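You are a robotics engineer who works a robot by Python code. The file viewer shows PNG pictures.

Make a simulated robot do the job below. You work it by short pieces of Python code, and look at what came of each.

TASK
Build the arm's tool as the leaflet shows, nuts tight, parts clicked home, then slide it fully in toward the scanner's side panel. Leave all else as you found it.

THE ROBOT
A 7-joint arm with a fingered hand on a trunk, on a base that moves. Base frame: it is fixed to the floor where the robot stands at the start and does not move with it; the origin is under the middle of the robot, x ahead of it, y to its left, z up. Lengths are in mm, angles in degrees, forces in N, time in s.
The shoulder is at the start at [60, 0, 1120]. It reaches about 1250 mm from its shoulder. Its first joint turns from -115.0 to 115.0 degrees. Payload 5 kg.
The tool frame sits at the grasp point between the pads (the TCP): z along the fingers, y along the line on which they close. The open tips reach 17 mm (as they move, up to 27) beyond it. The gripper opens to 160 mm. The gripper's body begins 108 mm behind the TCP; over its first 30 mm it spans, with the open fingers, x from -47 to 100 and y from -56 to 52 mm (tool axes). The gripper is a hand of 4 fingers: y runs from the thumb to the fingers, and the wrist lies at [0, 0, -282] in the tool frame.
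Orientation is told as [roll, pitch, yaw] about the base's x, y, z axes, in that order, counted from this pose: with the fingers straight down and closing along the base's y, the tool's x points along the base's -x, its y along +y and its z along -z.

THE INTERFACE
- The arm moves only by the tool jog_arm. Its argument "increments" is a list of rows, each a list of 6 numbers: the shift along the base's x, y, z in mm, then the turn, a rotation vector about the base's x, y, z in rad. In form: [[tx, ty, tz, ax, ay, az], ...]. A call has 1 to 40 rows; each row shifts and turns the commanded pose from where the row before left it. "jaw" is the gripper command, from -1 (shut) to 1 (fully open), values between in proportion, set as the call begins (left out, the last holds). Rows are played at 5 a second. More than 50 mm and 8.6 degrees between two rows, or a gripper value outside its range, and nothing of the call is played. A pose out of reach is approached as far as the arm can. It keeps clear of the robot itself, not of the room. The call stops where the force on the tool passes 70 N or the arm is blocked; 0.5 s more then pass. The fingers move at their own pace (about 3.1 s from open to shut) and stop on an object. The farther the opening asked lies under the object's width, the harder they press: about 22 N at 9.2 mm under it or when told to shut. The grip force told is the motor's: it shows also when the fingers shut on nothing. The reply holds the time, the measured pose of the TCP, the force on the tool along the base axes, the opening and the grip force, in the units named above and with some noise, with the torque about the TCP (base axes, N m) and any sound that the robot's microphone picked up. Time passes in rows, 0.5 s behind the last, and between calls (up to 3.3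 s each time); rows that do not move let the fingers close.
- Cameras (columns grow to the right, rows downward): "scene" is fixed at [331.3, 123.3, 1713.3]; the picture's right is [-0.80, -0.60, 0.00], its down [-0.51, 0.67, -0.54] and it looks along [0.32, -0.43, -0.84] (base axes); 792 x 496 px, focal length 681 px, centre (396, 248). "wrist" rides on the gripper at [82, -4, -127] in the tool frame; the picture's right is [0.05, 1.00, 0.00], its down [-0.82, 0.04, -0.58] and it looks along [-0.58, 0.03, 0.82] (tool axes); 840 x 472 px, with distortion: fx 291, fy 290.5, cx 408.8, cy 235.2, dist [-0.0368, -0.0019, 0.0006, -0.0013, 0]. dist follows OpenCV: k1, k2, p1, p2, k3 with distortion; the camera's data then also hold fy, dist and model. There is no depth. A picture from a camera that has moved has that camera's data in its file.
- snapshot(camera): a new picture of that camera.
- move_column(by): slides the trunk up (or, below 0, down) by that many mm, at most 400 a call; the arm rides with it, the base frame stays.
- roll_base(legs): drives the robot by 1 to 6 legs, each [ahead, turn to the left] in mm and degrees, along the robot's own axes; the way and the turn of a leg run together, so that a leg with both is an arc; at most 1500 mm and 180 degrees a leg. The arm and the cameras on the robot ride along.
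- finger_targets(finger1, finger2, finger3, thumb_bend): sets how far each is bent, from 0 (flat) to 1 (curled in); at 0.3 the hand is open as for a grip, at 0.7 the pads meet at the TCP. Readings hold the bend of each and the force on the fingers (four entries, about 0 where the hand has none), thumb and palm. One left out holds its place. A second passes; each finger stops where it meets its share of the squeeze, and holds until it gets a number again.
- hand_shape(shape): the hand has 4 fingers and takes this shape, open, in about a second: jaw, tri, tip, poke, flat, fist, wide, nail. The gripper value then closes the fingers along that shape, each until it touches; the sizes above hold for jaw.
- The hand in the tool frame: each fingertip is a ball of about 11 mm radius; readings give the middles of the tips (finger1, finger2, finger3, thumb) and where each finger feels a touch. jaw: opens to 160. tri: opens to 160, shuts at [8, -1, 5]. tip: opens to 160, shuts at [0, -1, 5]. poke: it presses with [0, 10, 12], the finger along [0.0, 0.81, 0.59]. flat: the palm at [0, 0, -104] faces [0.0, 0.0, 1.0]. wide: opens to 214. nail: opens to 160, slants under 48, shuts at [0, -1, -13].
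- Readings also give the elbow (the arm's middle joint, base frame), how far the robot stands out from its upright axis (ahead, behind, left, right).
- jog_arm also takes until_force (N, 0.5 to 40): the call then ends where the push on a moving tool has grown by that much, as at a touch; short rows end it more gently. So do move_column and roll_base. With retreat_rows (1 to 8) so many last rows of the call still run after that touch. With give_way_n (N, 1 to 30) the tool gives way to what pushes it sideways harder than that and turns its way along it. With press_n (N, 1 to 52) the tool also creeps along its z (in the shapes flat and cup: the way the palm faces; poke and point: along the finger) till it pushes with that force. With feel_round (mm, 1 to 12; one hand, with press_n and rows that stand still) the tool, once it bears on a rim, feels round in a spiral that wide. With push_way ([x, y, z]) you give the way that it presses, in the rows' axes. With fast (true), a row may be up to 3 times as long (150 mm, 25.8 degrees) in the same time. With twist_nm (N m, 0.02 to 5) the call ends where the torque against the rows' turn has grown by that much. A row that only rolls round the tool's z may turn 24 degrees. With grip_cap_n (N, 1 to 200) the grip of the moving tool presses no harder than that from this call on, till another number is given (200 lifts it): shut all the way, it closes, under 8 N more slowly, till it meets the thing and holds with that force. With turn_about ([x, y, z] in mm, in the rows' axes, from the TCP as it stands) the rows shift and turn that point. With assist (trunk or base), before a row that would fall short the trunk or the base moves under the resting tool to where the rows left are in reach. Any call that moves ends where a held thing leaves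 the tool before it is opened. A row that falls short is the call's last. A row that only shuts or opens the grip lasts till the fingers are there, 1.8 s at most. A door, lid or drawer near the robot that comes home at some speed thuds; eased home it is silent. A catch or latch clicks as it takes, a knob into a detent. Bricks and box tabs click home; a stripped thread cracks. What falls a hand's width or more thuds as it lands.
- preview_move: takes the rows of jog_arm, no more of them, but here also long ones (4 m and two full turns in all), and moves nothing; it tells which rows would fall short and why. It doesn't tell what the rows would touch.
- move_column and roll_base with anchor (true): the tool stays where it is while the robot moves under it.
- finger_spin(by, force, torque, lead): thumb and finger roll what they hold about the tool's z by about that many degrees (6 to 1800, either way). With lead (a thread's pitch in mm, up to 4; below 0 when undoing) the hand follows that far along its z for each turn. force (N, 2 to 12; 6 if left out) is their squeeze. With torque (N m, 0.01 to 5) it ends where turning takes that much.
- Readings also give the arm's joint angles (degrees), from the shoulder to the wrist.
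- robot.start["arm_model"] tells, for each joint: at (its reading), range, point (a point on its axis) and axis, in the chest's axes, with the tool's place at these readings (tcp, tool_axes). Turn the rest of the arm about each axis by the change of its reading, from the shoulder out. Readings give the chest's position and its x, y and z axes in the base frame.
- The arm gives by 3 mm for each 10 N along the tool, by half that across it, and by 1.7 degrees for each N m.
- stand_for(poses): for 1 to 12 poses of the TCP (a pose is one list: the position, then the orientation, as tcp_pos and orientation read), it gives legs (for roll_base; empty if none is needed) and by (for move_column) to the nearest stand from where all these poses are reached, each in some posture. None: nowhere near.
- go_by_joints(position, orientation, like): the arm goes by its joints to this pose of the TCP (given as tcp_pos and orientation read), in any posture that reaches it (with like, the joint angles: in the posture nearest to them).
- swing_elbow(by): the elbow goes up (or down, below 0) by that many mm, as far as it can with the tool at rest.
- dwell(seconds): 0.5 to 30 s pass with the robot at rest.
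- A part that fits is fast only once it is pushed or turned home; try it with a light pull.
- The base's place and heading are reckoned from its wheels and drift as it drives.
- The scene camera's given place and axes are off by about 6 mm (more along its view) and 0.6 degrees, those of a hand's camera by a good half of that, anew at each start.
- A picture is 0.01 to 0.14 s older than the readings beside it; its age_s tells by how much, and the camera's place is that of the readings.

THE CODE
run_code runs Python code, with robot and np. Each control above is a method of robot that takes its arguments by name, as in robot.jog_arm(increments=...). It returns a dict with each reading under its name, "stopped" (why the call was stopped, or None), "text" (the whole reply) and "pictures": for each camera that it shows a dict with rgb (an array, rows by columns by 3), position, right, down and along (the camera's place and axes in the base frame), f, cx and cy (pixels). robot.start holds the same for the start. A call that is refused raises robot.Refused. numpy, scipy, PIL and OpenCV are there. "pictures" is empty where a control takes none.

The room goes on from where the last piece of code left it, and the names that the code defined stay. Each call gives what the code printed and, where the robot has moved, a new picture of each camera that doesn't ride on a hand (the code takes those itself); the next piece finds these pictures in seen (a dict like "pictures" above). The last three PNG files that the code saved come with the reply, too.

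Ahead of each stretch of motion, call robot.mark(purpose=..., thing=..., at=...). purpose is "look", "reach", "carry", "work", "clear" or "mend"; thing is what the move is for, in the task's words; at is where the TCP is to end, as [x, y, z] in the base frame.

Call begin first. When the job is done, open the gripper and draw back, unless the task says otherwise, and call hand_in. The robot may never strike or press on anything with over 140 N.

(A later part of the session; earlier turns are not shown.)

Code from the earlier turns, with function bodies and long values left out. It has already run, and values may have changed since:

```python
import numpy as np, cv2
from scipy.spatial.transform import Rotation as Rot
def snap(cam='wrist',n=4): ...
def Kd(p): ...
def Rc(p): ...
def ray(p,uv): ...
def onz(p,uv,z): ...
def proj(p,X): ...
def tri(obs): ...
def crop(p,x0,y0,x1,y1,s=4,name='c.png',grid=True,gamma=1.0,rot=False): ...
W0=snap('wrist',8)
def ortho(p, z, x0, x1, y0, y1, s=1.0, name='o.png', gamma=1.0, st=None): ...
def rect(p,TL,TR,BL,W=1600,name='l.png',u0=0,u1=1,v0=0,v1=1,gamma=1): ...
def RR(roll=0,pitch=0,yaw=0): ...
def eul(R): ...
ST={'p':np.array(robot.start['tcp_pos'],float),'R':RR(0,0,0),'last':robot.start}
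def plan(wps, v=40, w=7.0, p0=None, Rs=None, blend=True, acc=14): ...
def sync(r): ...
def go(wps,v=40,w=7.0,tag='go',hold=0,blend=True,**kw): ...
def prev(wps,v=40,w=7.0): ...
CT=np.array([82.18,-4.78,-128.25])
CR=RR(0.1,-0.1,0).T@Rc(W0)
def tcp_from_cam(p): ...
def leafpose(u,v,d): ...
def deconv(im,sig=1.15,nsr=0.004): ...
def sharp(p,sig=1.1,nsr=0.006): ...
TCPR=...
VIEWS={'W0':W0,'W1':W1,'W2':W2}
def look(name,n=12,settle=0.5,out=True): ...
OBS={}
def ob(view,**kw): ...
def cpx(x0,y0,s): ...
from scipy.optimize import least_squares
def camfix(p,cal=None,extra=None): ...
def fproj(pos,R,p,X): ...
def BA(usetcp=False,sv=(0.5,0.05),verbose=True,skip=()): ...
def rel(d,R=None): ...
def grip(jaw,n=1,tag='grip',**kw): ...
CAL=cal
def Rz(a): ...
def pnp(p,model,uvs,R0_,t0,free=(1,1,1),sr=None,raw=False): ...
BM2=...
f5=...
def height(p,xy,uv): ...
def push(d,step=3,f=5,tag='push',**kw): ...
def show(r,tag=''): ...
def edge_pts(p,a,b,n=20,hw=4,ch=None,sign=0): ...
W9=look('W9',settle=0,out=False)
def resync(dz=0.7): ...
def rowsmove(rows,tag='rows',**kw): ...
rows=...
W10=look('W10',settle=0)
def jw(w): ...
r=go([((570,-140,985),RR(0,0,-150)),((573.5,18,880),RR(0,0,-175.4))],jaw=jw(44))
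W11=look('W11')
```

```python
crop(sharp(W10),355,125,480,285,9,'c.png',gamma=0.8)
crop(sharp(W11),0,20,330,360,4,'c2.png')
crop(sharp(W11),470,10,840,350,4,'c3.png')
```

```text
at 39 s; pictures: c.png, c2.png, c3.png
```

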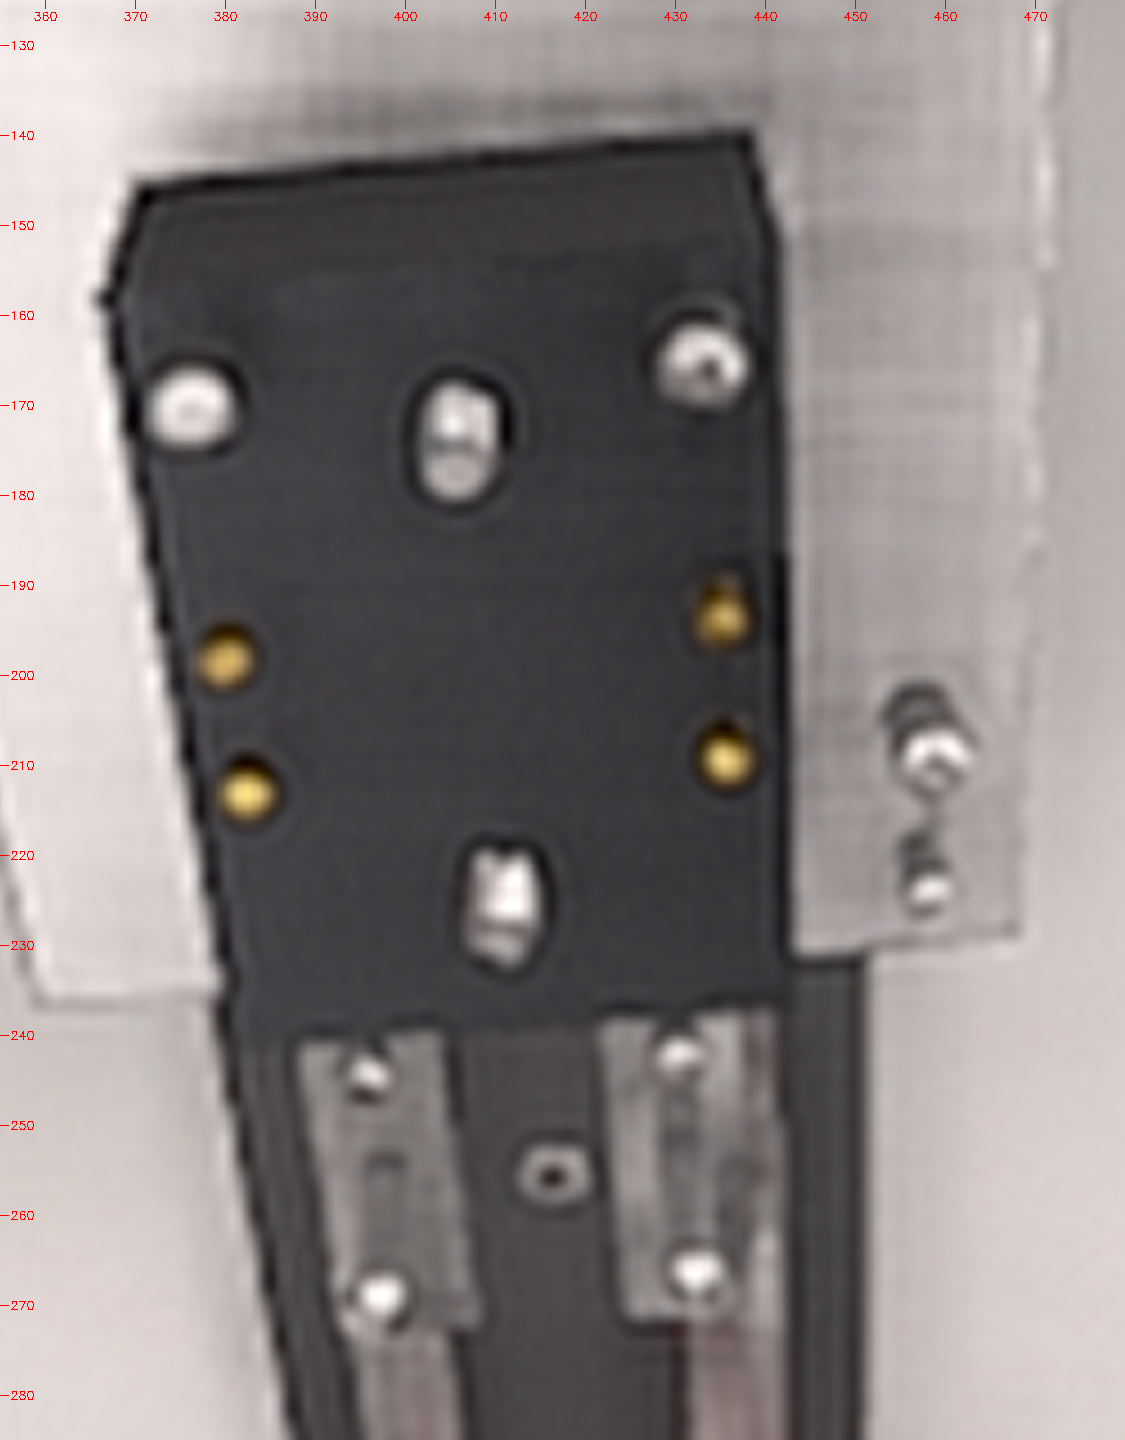

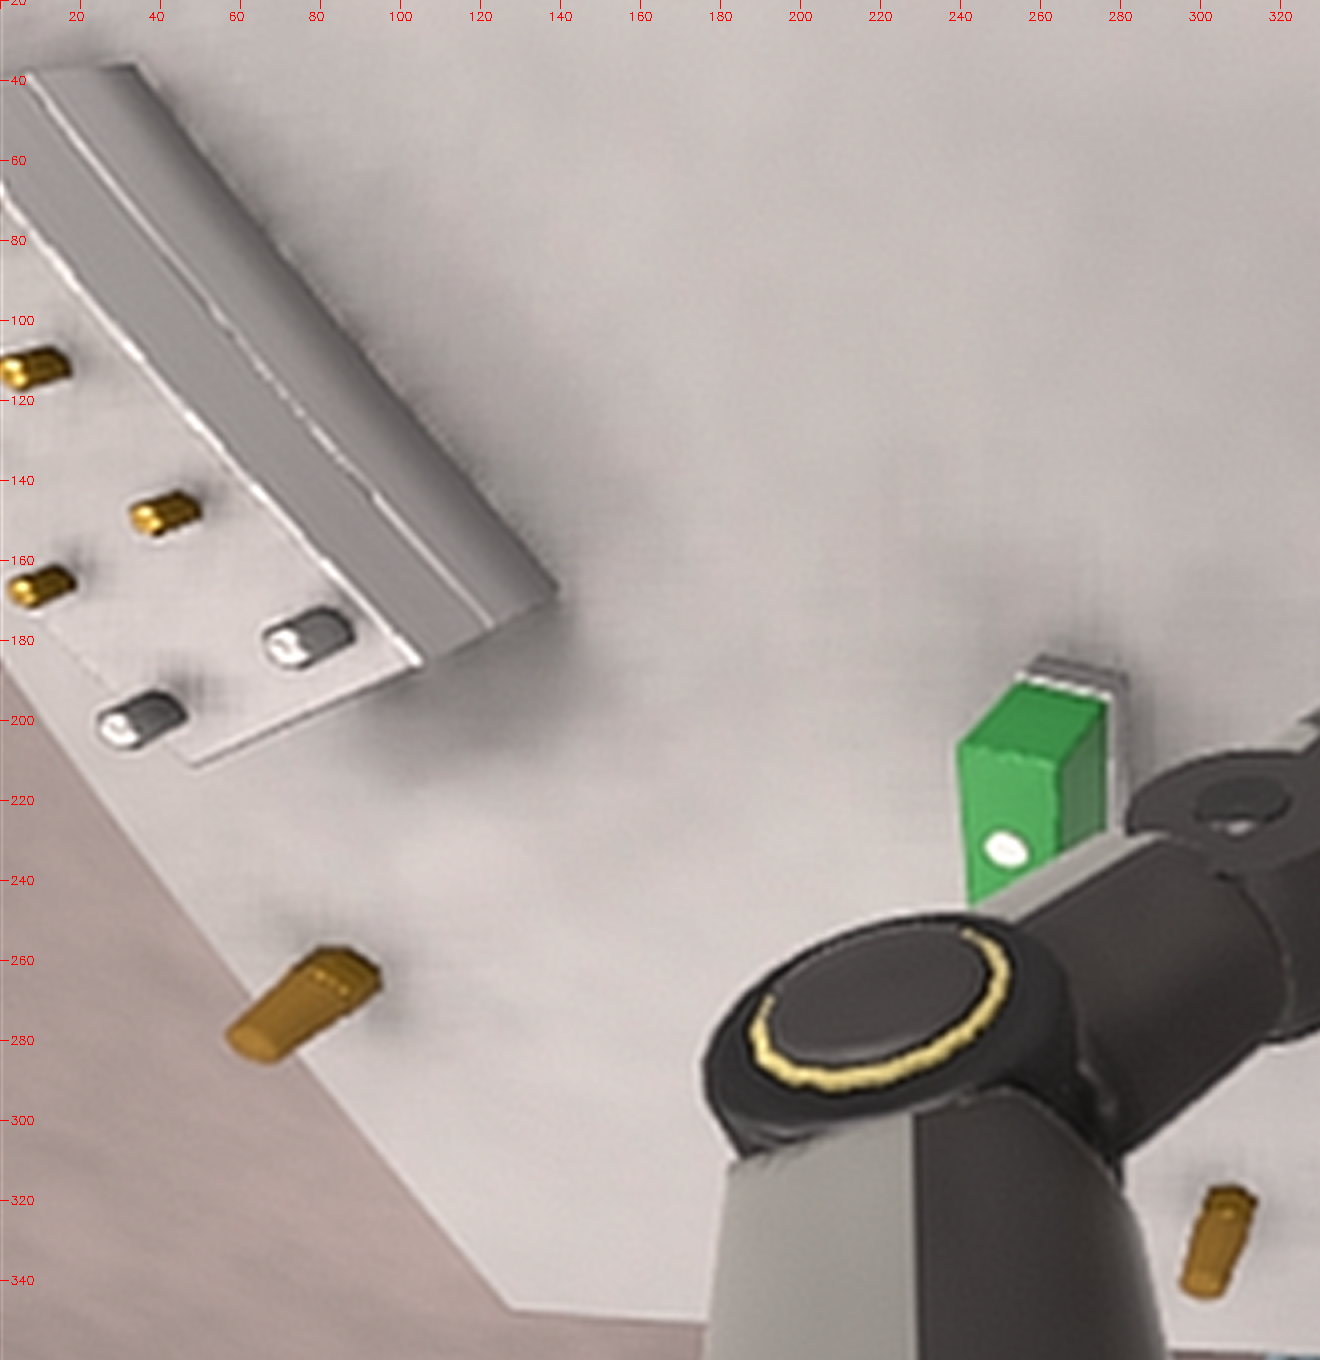

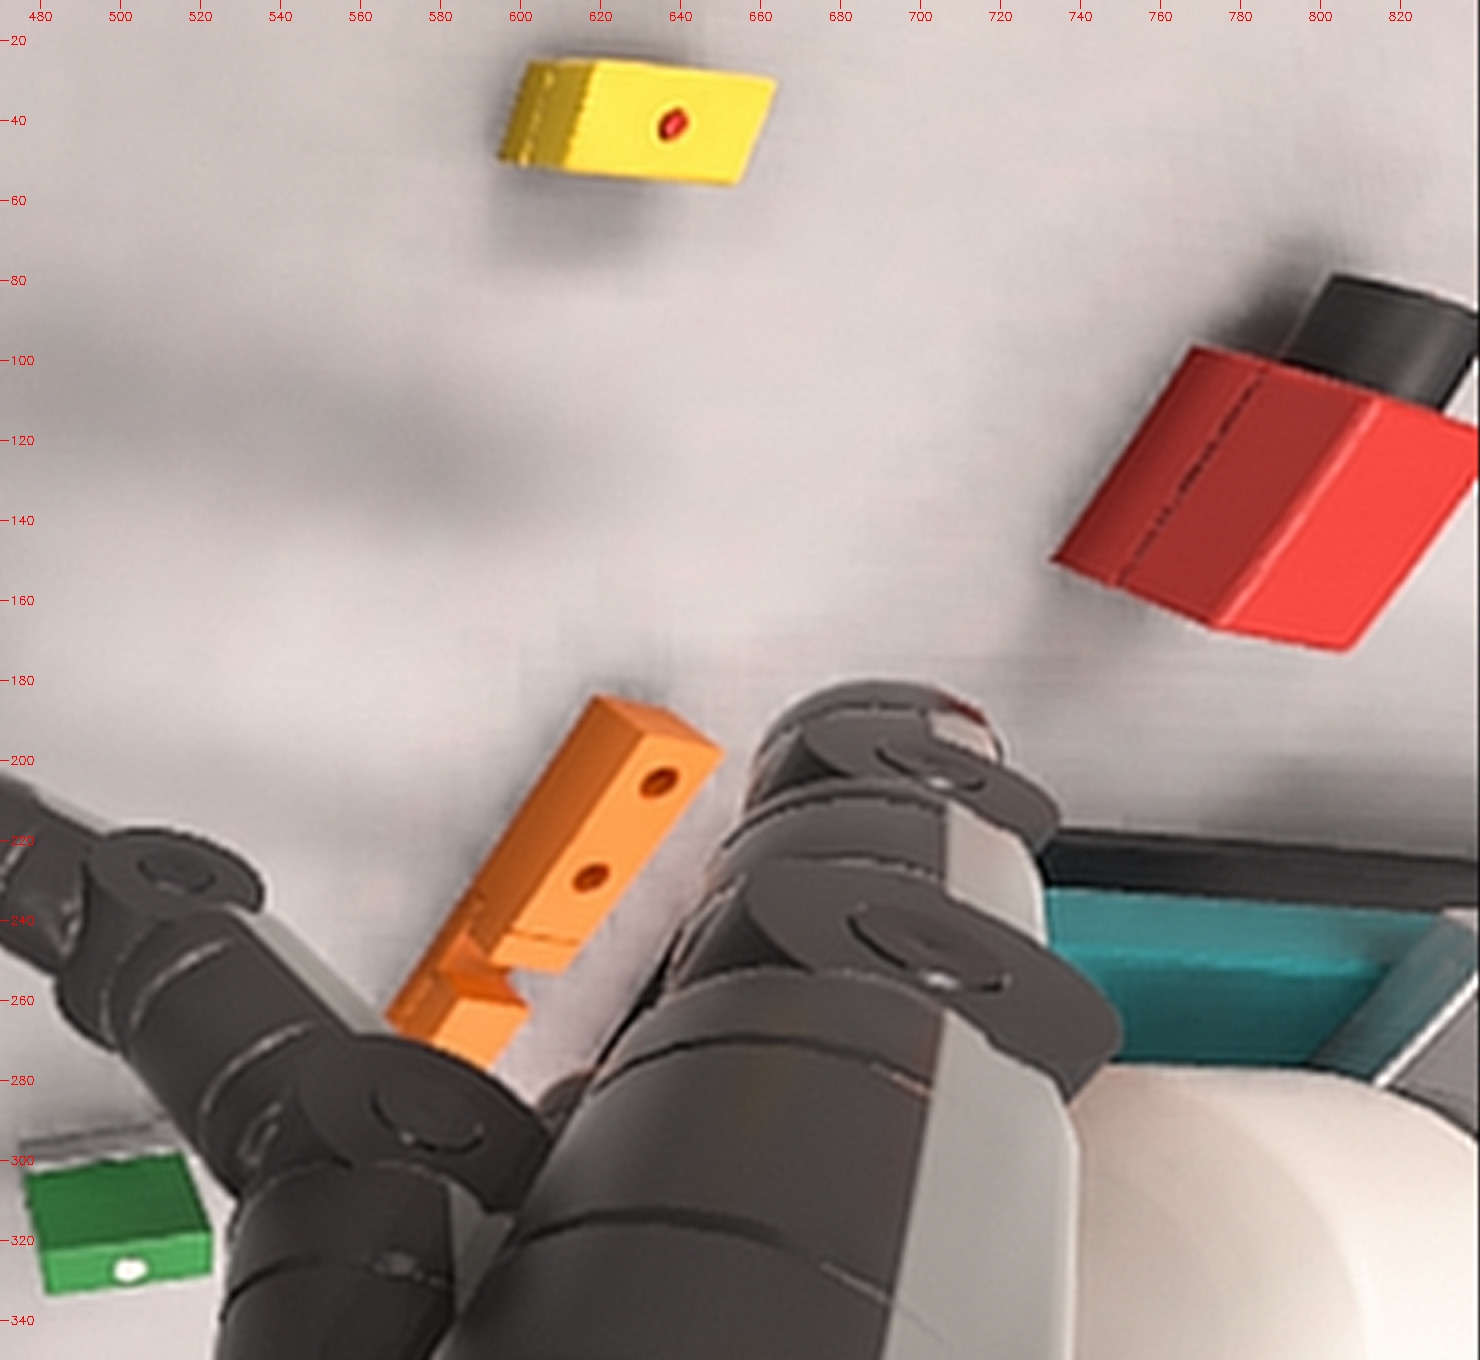

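```python
c=cpx(355,125,9)
ob('W10',cNR=c(35,1008),cFR=c(1021,937),screw2=c(553,1175),screw1=(420,293.8),pA=c(919,718),pB=c(921,855),tip=(722.5,140.7),nutA=(790,137.3),lgR=(783.3,41.5))
ob('W10',AsL1=c(225,660),AsL2=c(247,793),AsR1=c(725,616),AsR2=c(727,760),AbL=c(137,180),AbR=c(753,129),Ast2=c(456,470),AjL=c(381,1295),AjR=c(697,1271))
c=cpx(290,90,5.5)
ob('W8',AsL1=c(397,701),AsL2=c(404,825),AsR1=c(880,721),AsR2=c(860,844),AbL=c(363,226),AbR=c(951,257),Ast2=c(655,549),AjL=c(476,1248),AjR=c(752,1256),screw2=c(611,1075),screw1=(399,329.6),tip=(795,190.3))
ob('W1',Ast2=(426.5,164.5))
c=cpx(440,160,10)
ob('S0',AsL1=c(761,540),AsL2=c(805,482),AsR1=c(498,409),AbL=c(673,850),AbR=c(328,677))
c=cpx(0,20,4)
ob('W11',vB=c(1006,849),mb2=c(135,63),mc3=c(423,665),mc4=c(190,769),mh1=c(119,731),mh2=c(284,649),mv4=c(146,517),mv2=c(24,591),mv3=c(15,372),nutB=(406.7,186.1))
c=cpx(255,5,6.5)
ob('W3',mc3=c(286,755),mc4=c(80,284),mh1=c(158,334),mh2=c(306,690),mv2=c(350,329),mv3=c(612,562),mv4=c(451,606))
c=cpx(470,10,4)
ob('W11',y1=c(673,124),f1a=c(658,782),f1b=c(591,877),vA=c(129,1270))
def fused(v):
    p=VIEWS[v] if isinstance(v,str) else v
    if 'dist' not in p: return p
    tcp,ori=(TCPR[v] if isinstance(v,str) else (p['tcp'],p['ori']))
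    R=RR(*ori); t2,R2=tcp_from_cam(p)
    Rm=Rot.from_matrix(np.array([R,R2])).mean(weights=[0.4,0.6]).as_matrix()
    t=np.array(tcp)*np.array([0.55,0.55,0.85])+(t2+[0,0,0.8])*np.array([0.45,0.45,0.15])
    q=dict(p);q['position']=t+Rm@CT;q['right'],q['down'],q['along']=(Rm@CR).T;q['T']=t;q['TR']=Rm
    return q
TOOLPTS=[((0,31.8,6.0),(466.6,222.4)),((0,-34.4,4.2),(341.3,218.5))]
def BA2(sv=(0.6,0.06),verbose=True,same=()):
    keys=[k for k in OBS if len(OBS[k])>=2]
    vs=sorted({v for k in keys for v in OBS[k]});base={v:fused(v) for v in vs}
    wv=[v for v in vs if 'dist' in base[v]]
    X0=np.array([tri([(camfix(base[v]),uv) for v,uv in OBS[k].items()])[0] for k in keys])
    idx={v:[i for i,k in enumerate(keys) if v in OBS[k]] for v in vs}
    uv={v:np.array([OBS[keys[i]][v] for i in idx[v]]) for v in vs}
    Rb={v:Rc(base[v]) for v in vs}
    TP=np.array([a for a,b in TOOLPTS],float);TU=np.array([b for a,b in TOOLPTS])
    sm=[[keys.index(k) for k in g] for g in same]
    def f(x,ret=False):
        ex=x[12:12+6*len(wv)].reshape(-1,6);X=x[12+6*len(wv):].reshape(-1,3);res=[];per={}
        for v in vs:
            e=(x[:6]+ex[wv.index(v)]) if v in wv else x[6:12]
            pos=base[v]['position']+Rb[v]@e[:3];R=Rb[v]@Rot.from_rotvec(np.radians(e[3:])).as_matrix()
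            d=fproj(pos,R,base[v],X[idx[v]])-uv[v];per[v]=d;res.append(d.ravel()/0.3)
        dt=fproj(CT+CR@x[:3],CR@Rot.from_rotvec(np.radians(x[3:6])).as_matrix(),W0,TP)-TU
        if ret: return per,dt
        res+=[dt.ravel()/1.2,x[:3]/3.5,x[3:6]/0.4,x[6:9]/8,x[9:12]/0.6,(ex[:,:3]/sv[0]).ravel(),(ex[:,3:]/sv[1]).ravel()]
        for g in sm: res.append((X[g,2]-X[g,2].mean())/0.3)
        return np.concatenate(res)
    s=least_squares(f,np.r_[CAL['w'],CAL['s'],np.zeros(6*len(wv)),X0.ravel()],loss='soft_l1',f_scale=2)
    x=s.x;X=x[12+6*len(wv):].reshape(-1,3);ex=x[12:12+6*len(wv)].reshape(-1,6)
    sd=np.sqrt(np.diag(np.linalg.inv(s.jac.T@s.jac)))
    per,dt=f(x,True)
    print('cost',s.cost,'w',x[:6],'+-',sd[:6],'\n s',x[6:12],'tips',dt.ravel())
    if verbose:
        for v in vs:
            n=np.linalg.norm(per[v],axis=1); print(v,'rms',round(float(np.sqrt((n**2).mean())),2),(Rb[v]@ex[wv.index(v)][:3],ex[wv.index(v)][3:]) if v in wv else '',[(keys[idx[v][i]],round(float(n[i]),1)) for i in np.where(n>0.8)[0]])
    return dict(w=x[:6],s=x[6:12]),dict(zip(keys,X)),dict(zip(wv,ex))
SAME=[('cNR','cFR','cNL','stud1b','stud2b','dow1b','dow2b','pA','pB','AbL','AbR'),('mb2','pof2','pof3','bbRL'),('bhF','bhR','bcRL','bcRR','bcFR','bcFL'),('mc1','mc2','mc3','mc4'),('f1a','f1b','f2a','f2b'),('vA','vB'),('y1','y2'),('nutA','nutB'),('screw1','screw2')]
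CAL,PT,EX=BA2(same=SAME)
for k in PT: print(k,PT[k],end='; ')
```

```text
cost 117.26087663817344 w [ 1.36 -2.98 -0.53 -0.32 -0.15 -0.13] +- [0.32 0.46 0.7  0.04 0.05 0.05] 
 s [ 8.33 -0.65  5.39  0.06  0.07  0.1 ] tips [-0.2   0.01  2.57 -0.04]
S0 rms 0.37  [('cNL', 1.0), ('AsL2', 1.0)]
W0 rms 0.57 (array([ 0.47,  0.3 , -0.25]), array([ 0.03, -0.02,  0.05])) [('cNR', 1.5)]
W1 rms 0.37 (array([-0.28, -0.48,  0.74]), array([ 0.01, -0.06,  0.02])) [('bcRR', 1.4)]
W10 rms 0.31 (array([ 0.33, -0.28, -0.62]), array([-0.05,  0.05, -0.06])) []
W11 rms 0.22 (array([0.07, 0.12, 0.23]), array([ 0.03,  0.01, -0.  ])) []
W2 rms 0.24 (array([-0.35, -0.41,  0.3 ]), array([-0.  , -0.05,  0.02])) []
W3 rms 0.31 (array([ 0.02,  0.33, -0.3 ]), array([-0.  ,  0.1 ,  0.01])) [('bcRL', 0.9)]
W4 rms 0.19 (array([-0.42, -0.43,  0.72]), array([-0.04,  0.05, -0.01])) []
W5 rms 0.16 (array([0.14, 0.84, 0.25]), array([ 0.01, -0.04,  0.01])) []
W6 rms 0.2 (array([-0.19, -0.36,  0.03]), array([-0.  , -0.03,  0.02])) []
W8 rms 0.17 (array([-0.  ,  0.71, -1.24]), array([-0.01, -0.01, -0.06])) []
bhF [661.59 102.96 850.13]; bhR [708.92 111.3  850.18]; bcRL [718.02 141.92 849.67]; bcRR [728.21  85.64 849.91]; bcFR [650.37  72.   849.77]; bcFL [640.69 128.52 850.05]; bbRL [717.99 141.95 821.41]; cNR [ 504.47 -511.84  871.95]; cFR [ 614.58 -503.28  872.07]; cNL [ 486.01 -285.11  871.56]; stud1b [ 556.69 -477.21  872.08]; stud2b [ 552.9  -429.26  872.06]; dow1b [ 546.72 -352.09  872.24]; dow2b [ 543.83 -315.7   872.38]; pA [ 600.82 -474.92  872.02]; pB [ 602.44 -491.76  872.2 ]; screw1 [ 570.22 -642.66  829.36]; screw2 [ 564.36 -572.93  829.39]; tip [ 879.13 -424.23  826.83]; nutB [573.3   17.99 828.74]; y1 [673.12 -84.41 837.4 ]; y2 [802.69 -92.55 837.4 ]; cap1 [778.98 -27.17 832.77]; f1a [ 585.13 -137.06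  836.14]; f1b [ 565.19 -136.11  836.14]; f2a [ 802.89 -280.41  835.98]; f2b [ 783.3  -277.57  835.98]; lg1 [ 858.26 -131.33  834.81]; lg0 [ 870.78 -231.82  832.15]; vA [467.4  -77.53 853.15]; nutA [ 955.55 -416.35  828.63]; lgR [ 882.99 -331.69  831.38]; bsL1 [687.47 129.88 855.09]; bsL2 [673.73 127.42 855.27]; bsR1 [695.11  86.57 855.05]; bsR2 [681.28  83.99 854.19]; bpL [712.09 133.46 858.84]; bpR [719.54  91.72 857.58]; jL1b [613.5  111.01 834.37]; jL1t [613.57 111.1  856.02]; jR1b [619.45  78.81 834.99]; jR1t [619.15  78.82 855.74]; jL0t [633.48 114.68 845.64]; jR0t [638.87  82.24 844.45]; poB [684.98 283.79 907.73]; poS [672.59 271.93 906.58]; mc1 [610.88 290.65 849.9 ]; mc2 [636.6  239.39 849.5 ]; ms1 [609.31 275.65 857.32]; ms2 [623.16 247.11 857.12]; mv1 [588.68 265.43 856.4 ]; poc1 [662.36 272.56 898.3 ]; poc2 [673.24 261.65 897.98]; vB [539.29 114.21 853.4 ]; pof1 [684.78 296.06 837.82]; pof2 [696.79 283.5  821.2 ]; pof3 [672.86 260.3  821.09]; pof4 [660.64 272.94 837.52]; mb2 [636.41 239.16 820.94]; AsL1 [ 532.17 -448.67  906.86]; AsL2 [ 533.3  -462.83  906.48]; AsR1 [ 576.23 -445.72  905.56]; AsR2 [ 577.25 -459.9   905.85]; AbL [ 522.97 -417.27  871.95]; AbR [ 580.01 -412.65  872.03]; Ast2 [ 553.05 -429.12  909.76]; AjL [ 544.2  -523.84  907.57]; AjR [ 576.88 -520.6   907.79]; mc3 [560.06 201.3  850.17]; mc4 [534.74 252.92 850.45]; mh1 [546.85 250.48 858.31]; mh2 [565.34 213.06 858.55]; mv4 [583.01 227.08 856.38]; mv2 [568.91 255.65 856.23]; mv3 [602.46 236.71 856.11];
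at 39 s; pictures: none, as the robot has not moved
```

```python
def cam(v): return camfix(fused(v))
def intool(v,X):
    q=fused(v); return (np.array(X)-q['T'])@q['TR']
ZT=821.1;ZP=872.1
n=onz(cam('W11'),(406.6,190.6),836.2); print(n,intool('W11',n))
t5,R5=pnp(fused('W5'),list(BM2.values()),[f5[k] for k in BM2],Rz(-170),[685,107,854],sr=np.array([0.15,0.15,50])); print(intool('W5',t5))
q=fused('W11'); d=n-(q['T']+q['TR']@np.array([0,-1.0,0])); print(d)
ST['p'][2]=878.5
r=go([rel([d[0],d[1],-15]),rel([d[0],d[1],-35.5])],v=16,jaw=jw(36))
r=push([0,0,-7],step=1.5,f=2)
```

```text
[573.78  18.02 836.2 ] [-0.76 -1.22 41.79]
 pnp t [685.31 105.91 850.63] rpy [   0.09   -0.05 -170.13] sd [0.11 0.05 0.18 0.13 0.12 0.09] rms px 0.4
[ 0.93 -2.   -0.15]
[ -0.75   0.11 -41.79]
go t 39.6 pos [573.1, 18.1, 843.2] ori [0.0, -0.2, -175.0] F [0.0, -0.7, 0.6] T [-0.05, 0.03, -0.01] w 35.0 g 0.1
   err [ 0.35 -0.01  0.2 ] q [-15.3, 31.2, -15.6, 126.0, 19.2, 25.0, 69.4]
push t 41.3 pos [573.5, 17.7, 839.5] ori [0.0, -0.2, -175.0] F [-0.2, -0.8, 2.1] T [0.01, 0.01, 0.03] w 35.3 g 0.0
   >> touch: [-, [1.5, 26.5, 19.3], -, -] | stopped in row 5: the force on the tool changed by as much as was asked; the commanded pose now lies on the row's line, as far along as the tool got
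at 41 s; pictures: scene
```

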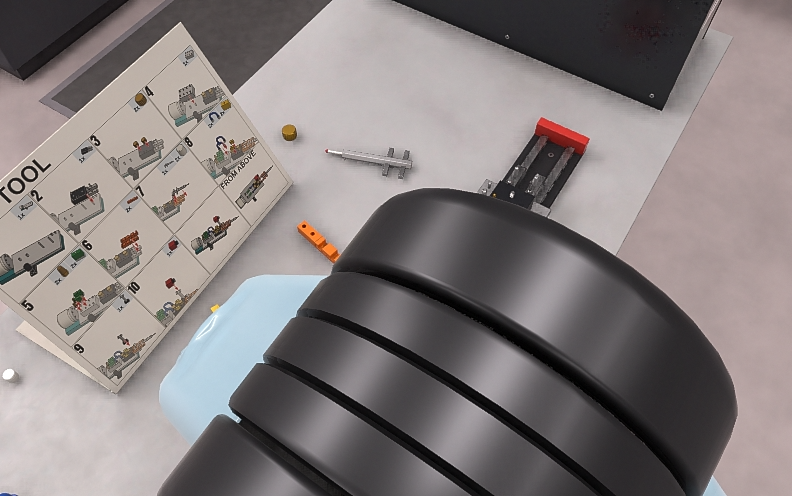

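```python
r=robot.jog_arm(increments=[[0,0,0.4,0,0,0],[0.]*6,[0.]*6,[0.]*6,[0.]*6],jaw=-1,grip_cap_n=10);show(r,'grip');print(r['fingertips'],r['finger forces'])
ST['p'][2]+=0.4
W12=look('W12',settle=0,out=False)
crop(sharp(W12),300,140,540,300,6,'c.png')
```

```text
grip t 42.8 pos [573.6, 17.9, 839.2] ori [0.0, -0.2, -175.0] F [0.8, 0.9, 0.3] T [0.0, -0.05, 0.0] w 20.2 g 9.8
   >> mean force: [-0.09, 0.16, 0.63] | touch: [-, [-0.5, 11.8, 5.9], -, [-0.7, -11.9, 3.4]]
[[29.9, 113.0, -5.3], [1.1, 18.9, 6.2], [-30.1, 112.6, -5.1], [-0.3, -21.7, 3.5]] [0.1, 8.8, 0.0, 0.1, 8.7, 0.1]
W12 tcp [573.6, 17.9, 839.2] [0.0, -0.2, -175.0] camtcp [573.42  16.61 837.66] [   0.04   -0.01 -175.08] w 20.2 F [0.8, 0.9, 0.3]
at 43 s; pictures: scene, c.png
```

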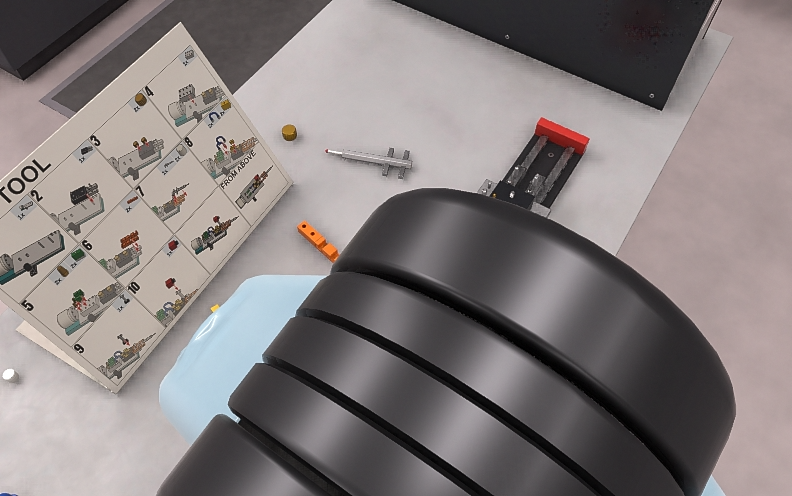

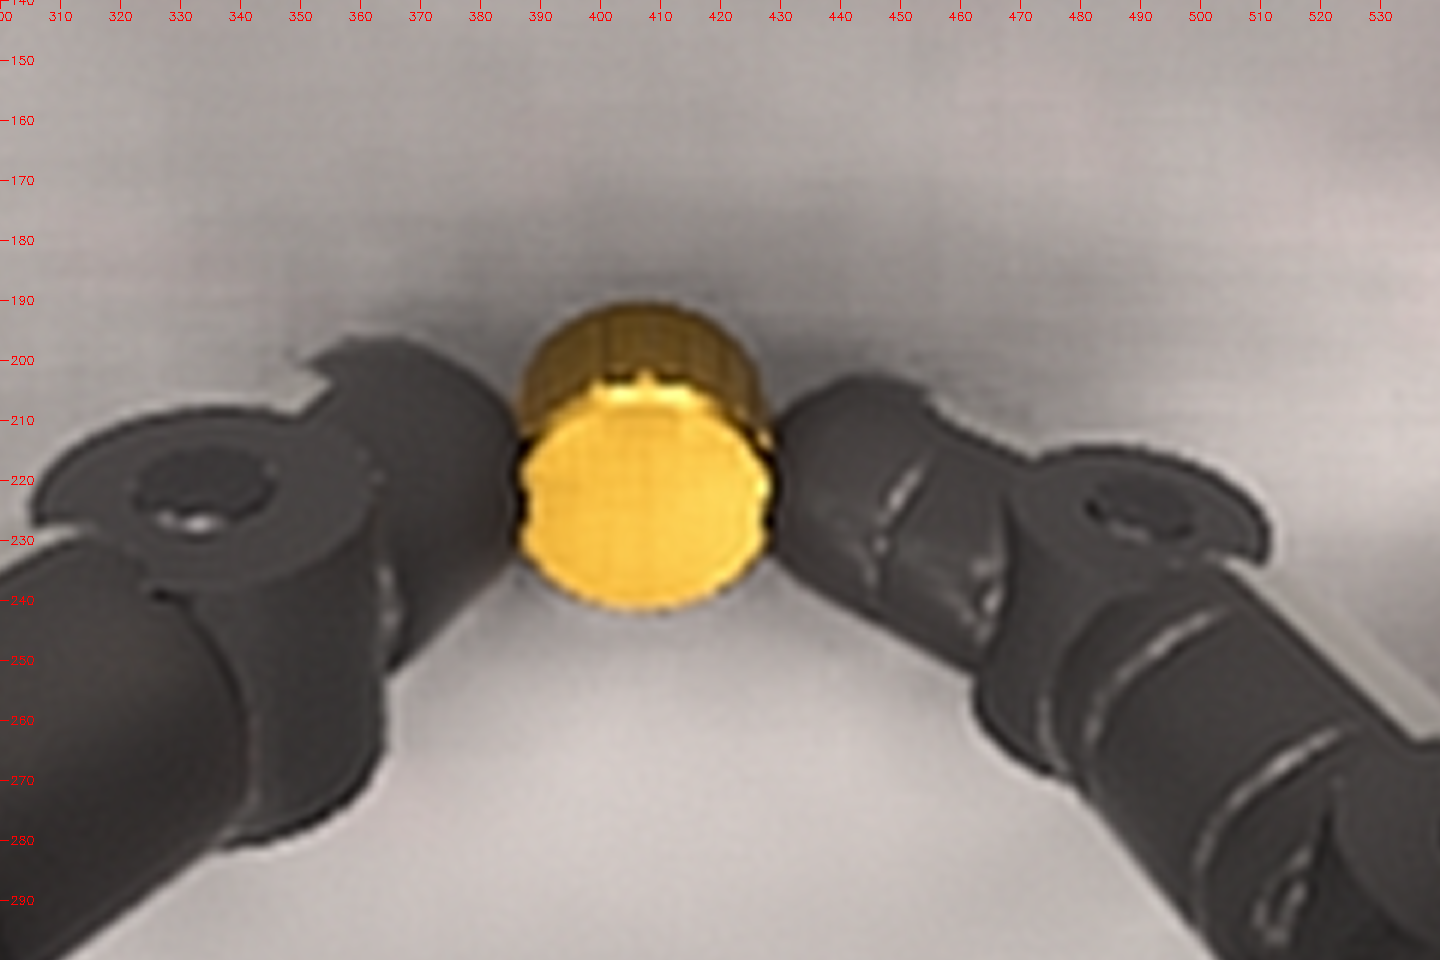

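```python
robot.mark(purpose='carry',thing='brass nut onto the rear stud',at=[553,-429,928])
r=go([rel([0,0,30]),((570,-100,990),RR(0,0,-175.4)),((556,-370,990),None),((552.5,-429.5,958),None)])
W13=look('W13')
crop(sharp(W13),300,90,540,290,6.5,'c.png')
```

```text
go t 46.5 pos [553.6, -428.5, 958.3] ori [-0.1, -0.2, -175.1] F [-0.1, -0.2, -0.3] T [0.01, 0.01, 0.01] w 19.7 g 10.2
   >> touch: [-, [-0.4, 11.3, 6.0], -, [0.3, -11.3, 3.8]]
   err [1.1 1.  0.3] q [22.2, 32.9, -25.0, 103.1, 18.0, 48.1, 29.3]
W13 tcp [551.5, -428.7, 957.7] [0.0, -0.2, -175.1] camtcp [ 553.38 -429.09  956.66] [   0.03    0.06 -175.06] w 19.7 F [0.7, -0.8, -0.2]
at 47 s; pictures: scene, w.png, c.png
```

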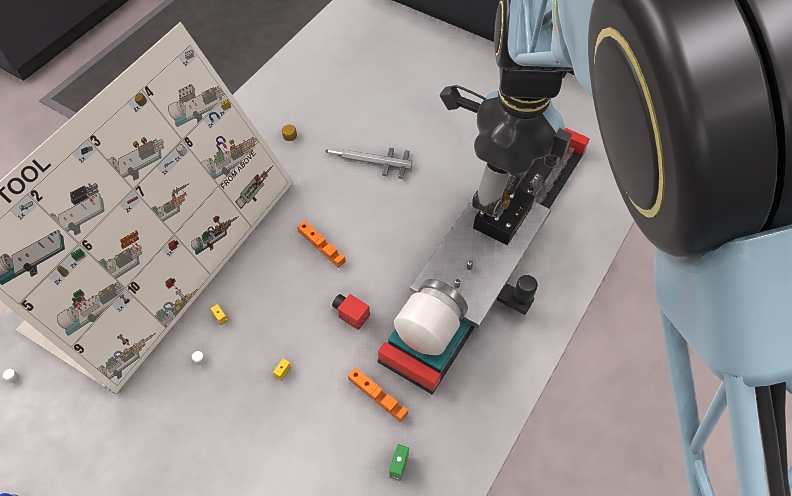

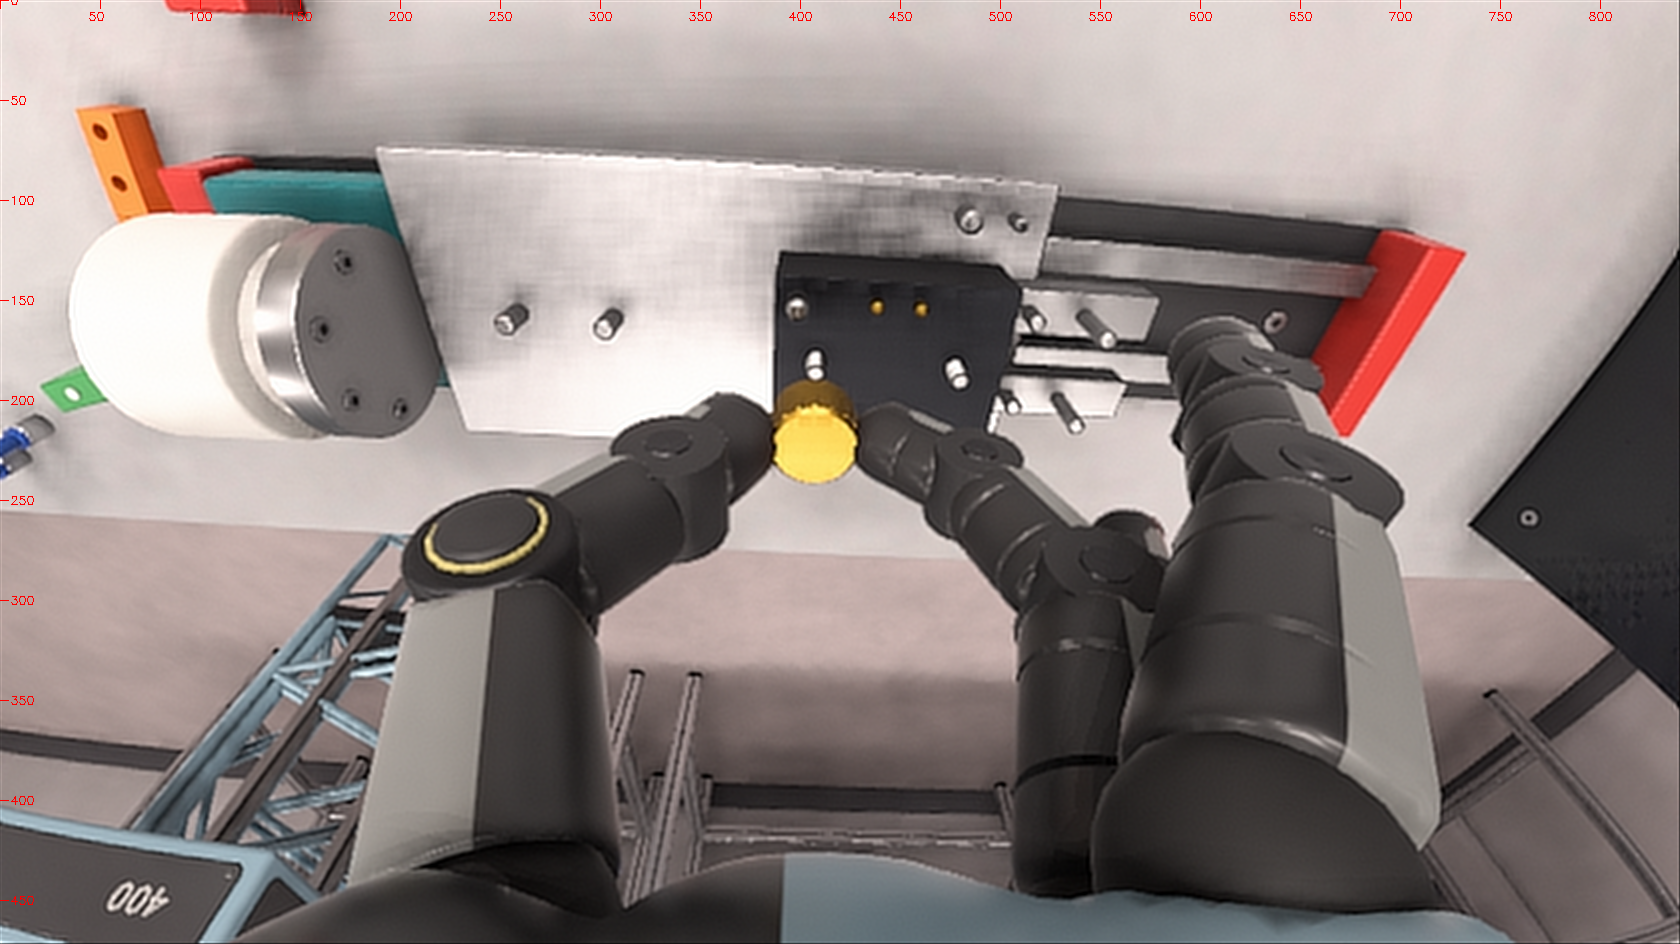

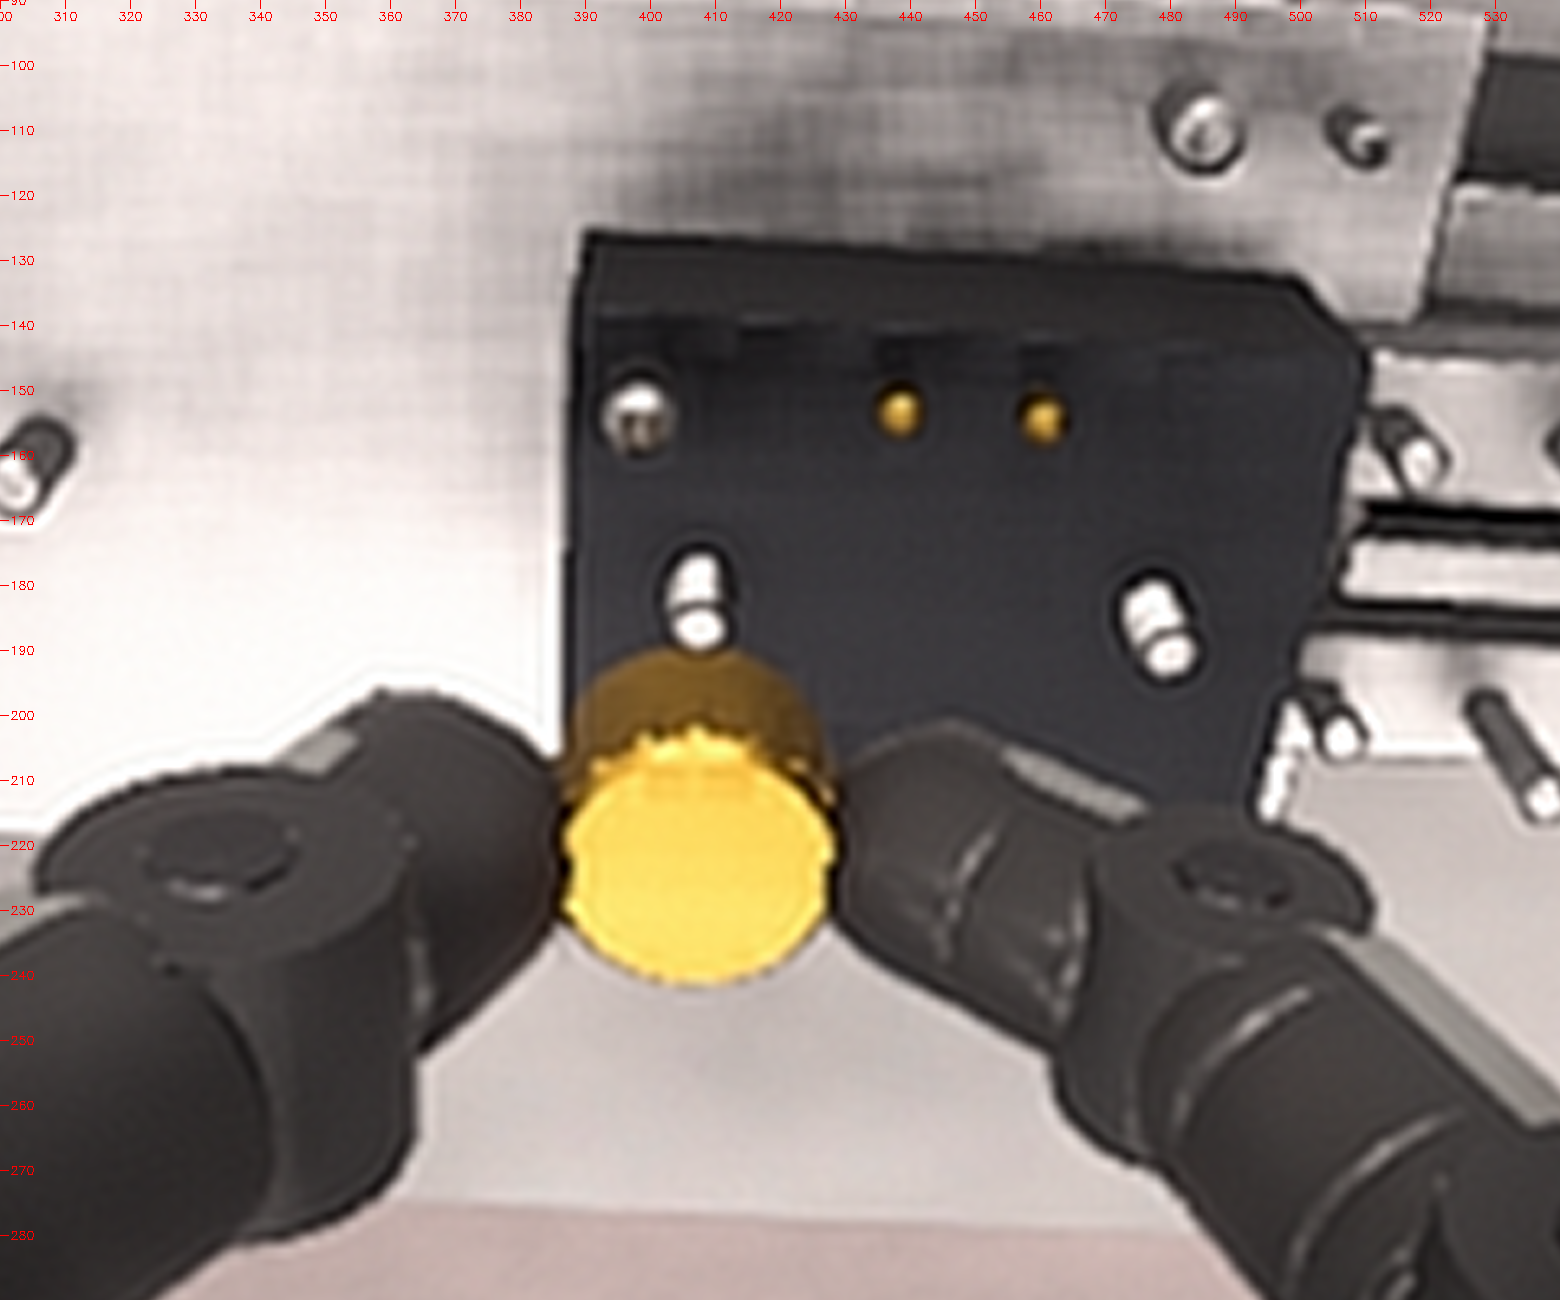

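```python
crop(sharp(W13),170,60,350,230,8,'c.png',gamma=1.3)
crop(sharp(W13),460,80,660,230,8,'c2.png',gamma=1.3)
crop(sharp(W10),370,30,420,80,14,'c3.png',gamma=1.5)
```

```text
at 47 s; pictures: c.png, c2.png, c3.png
```

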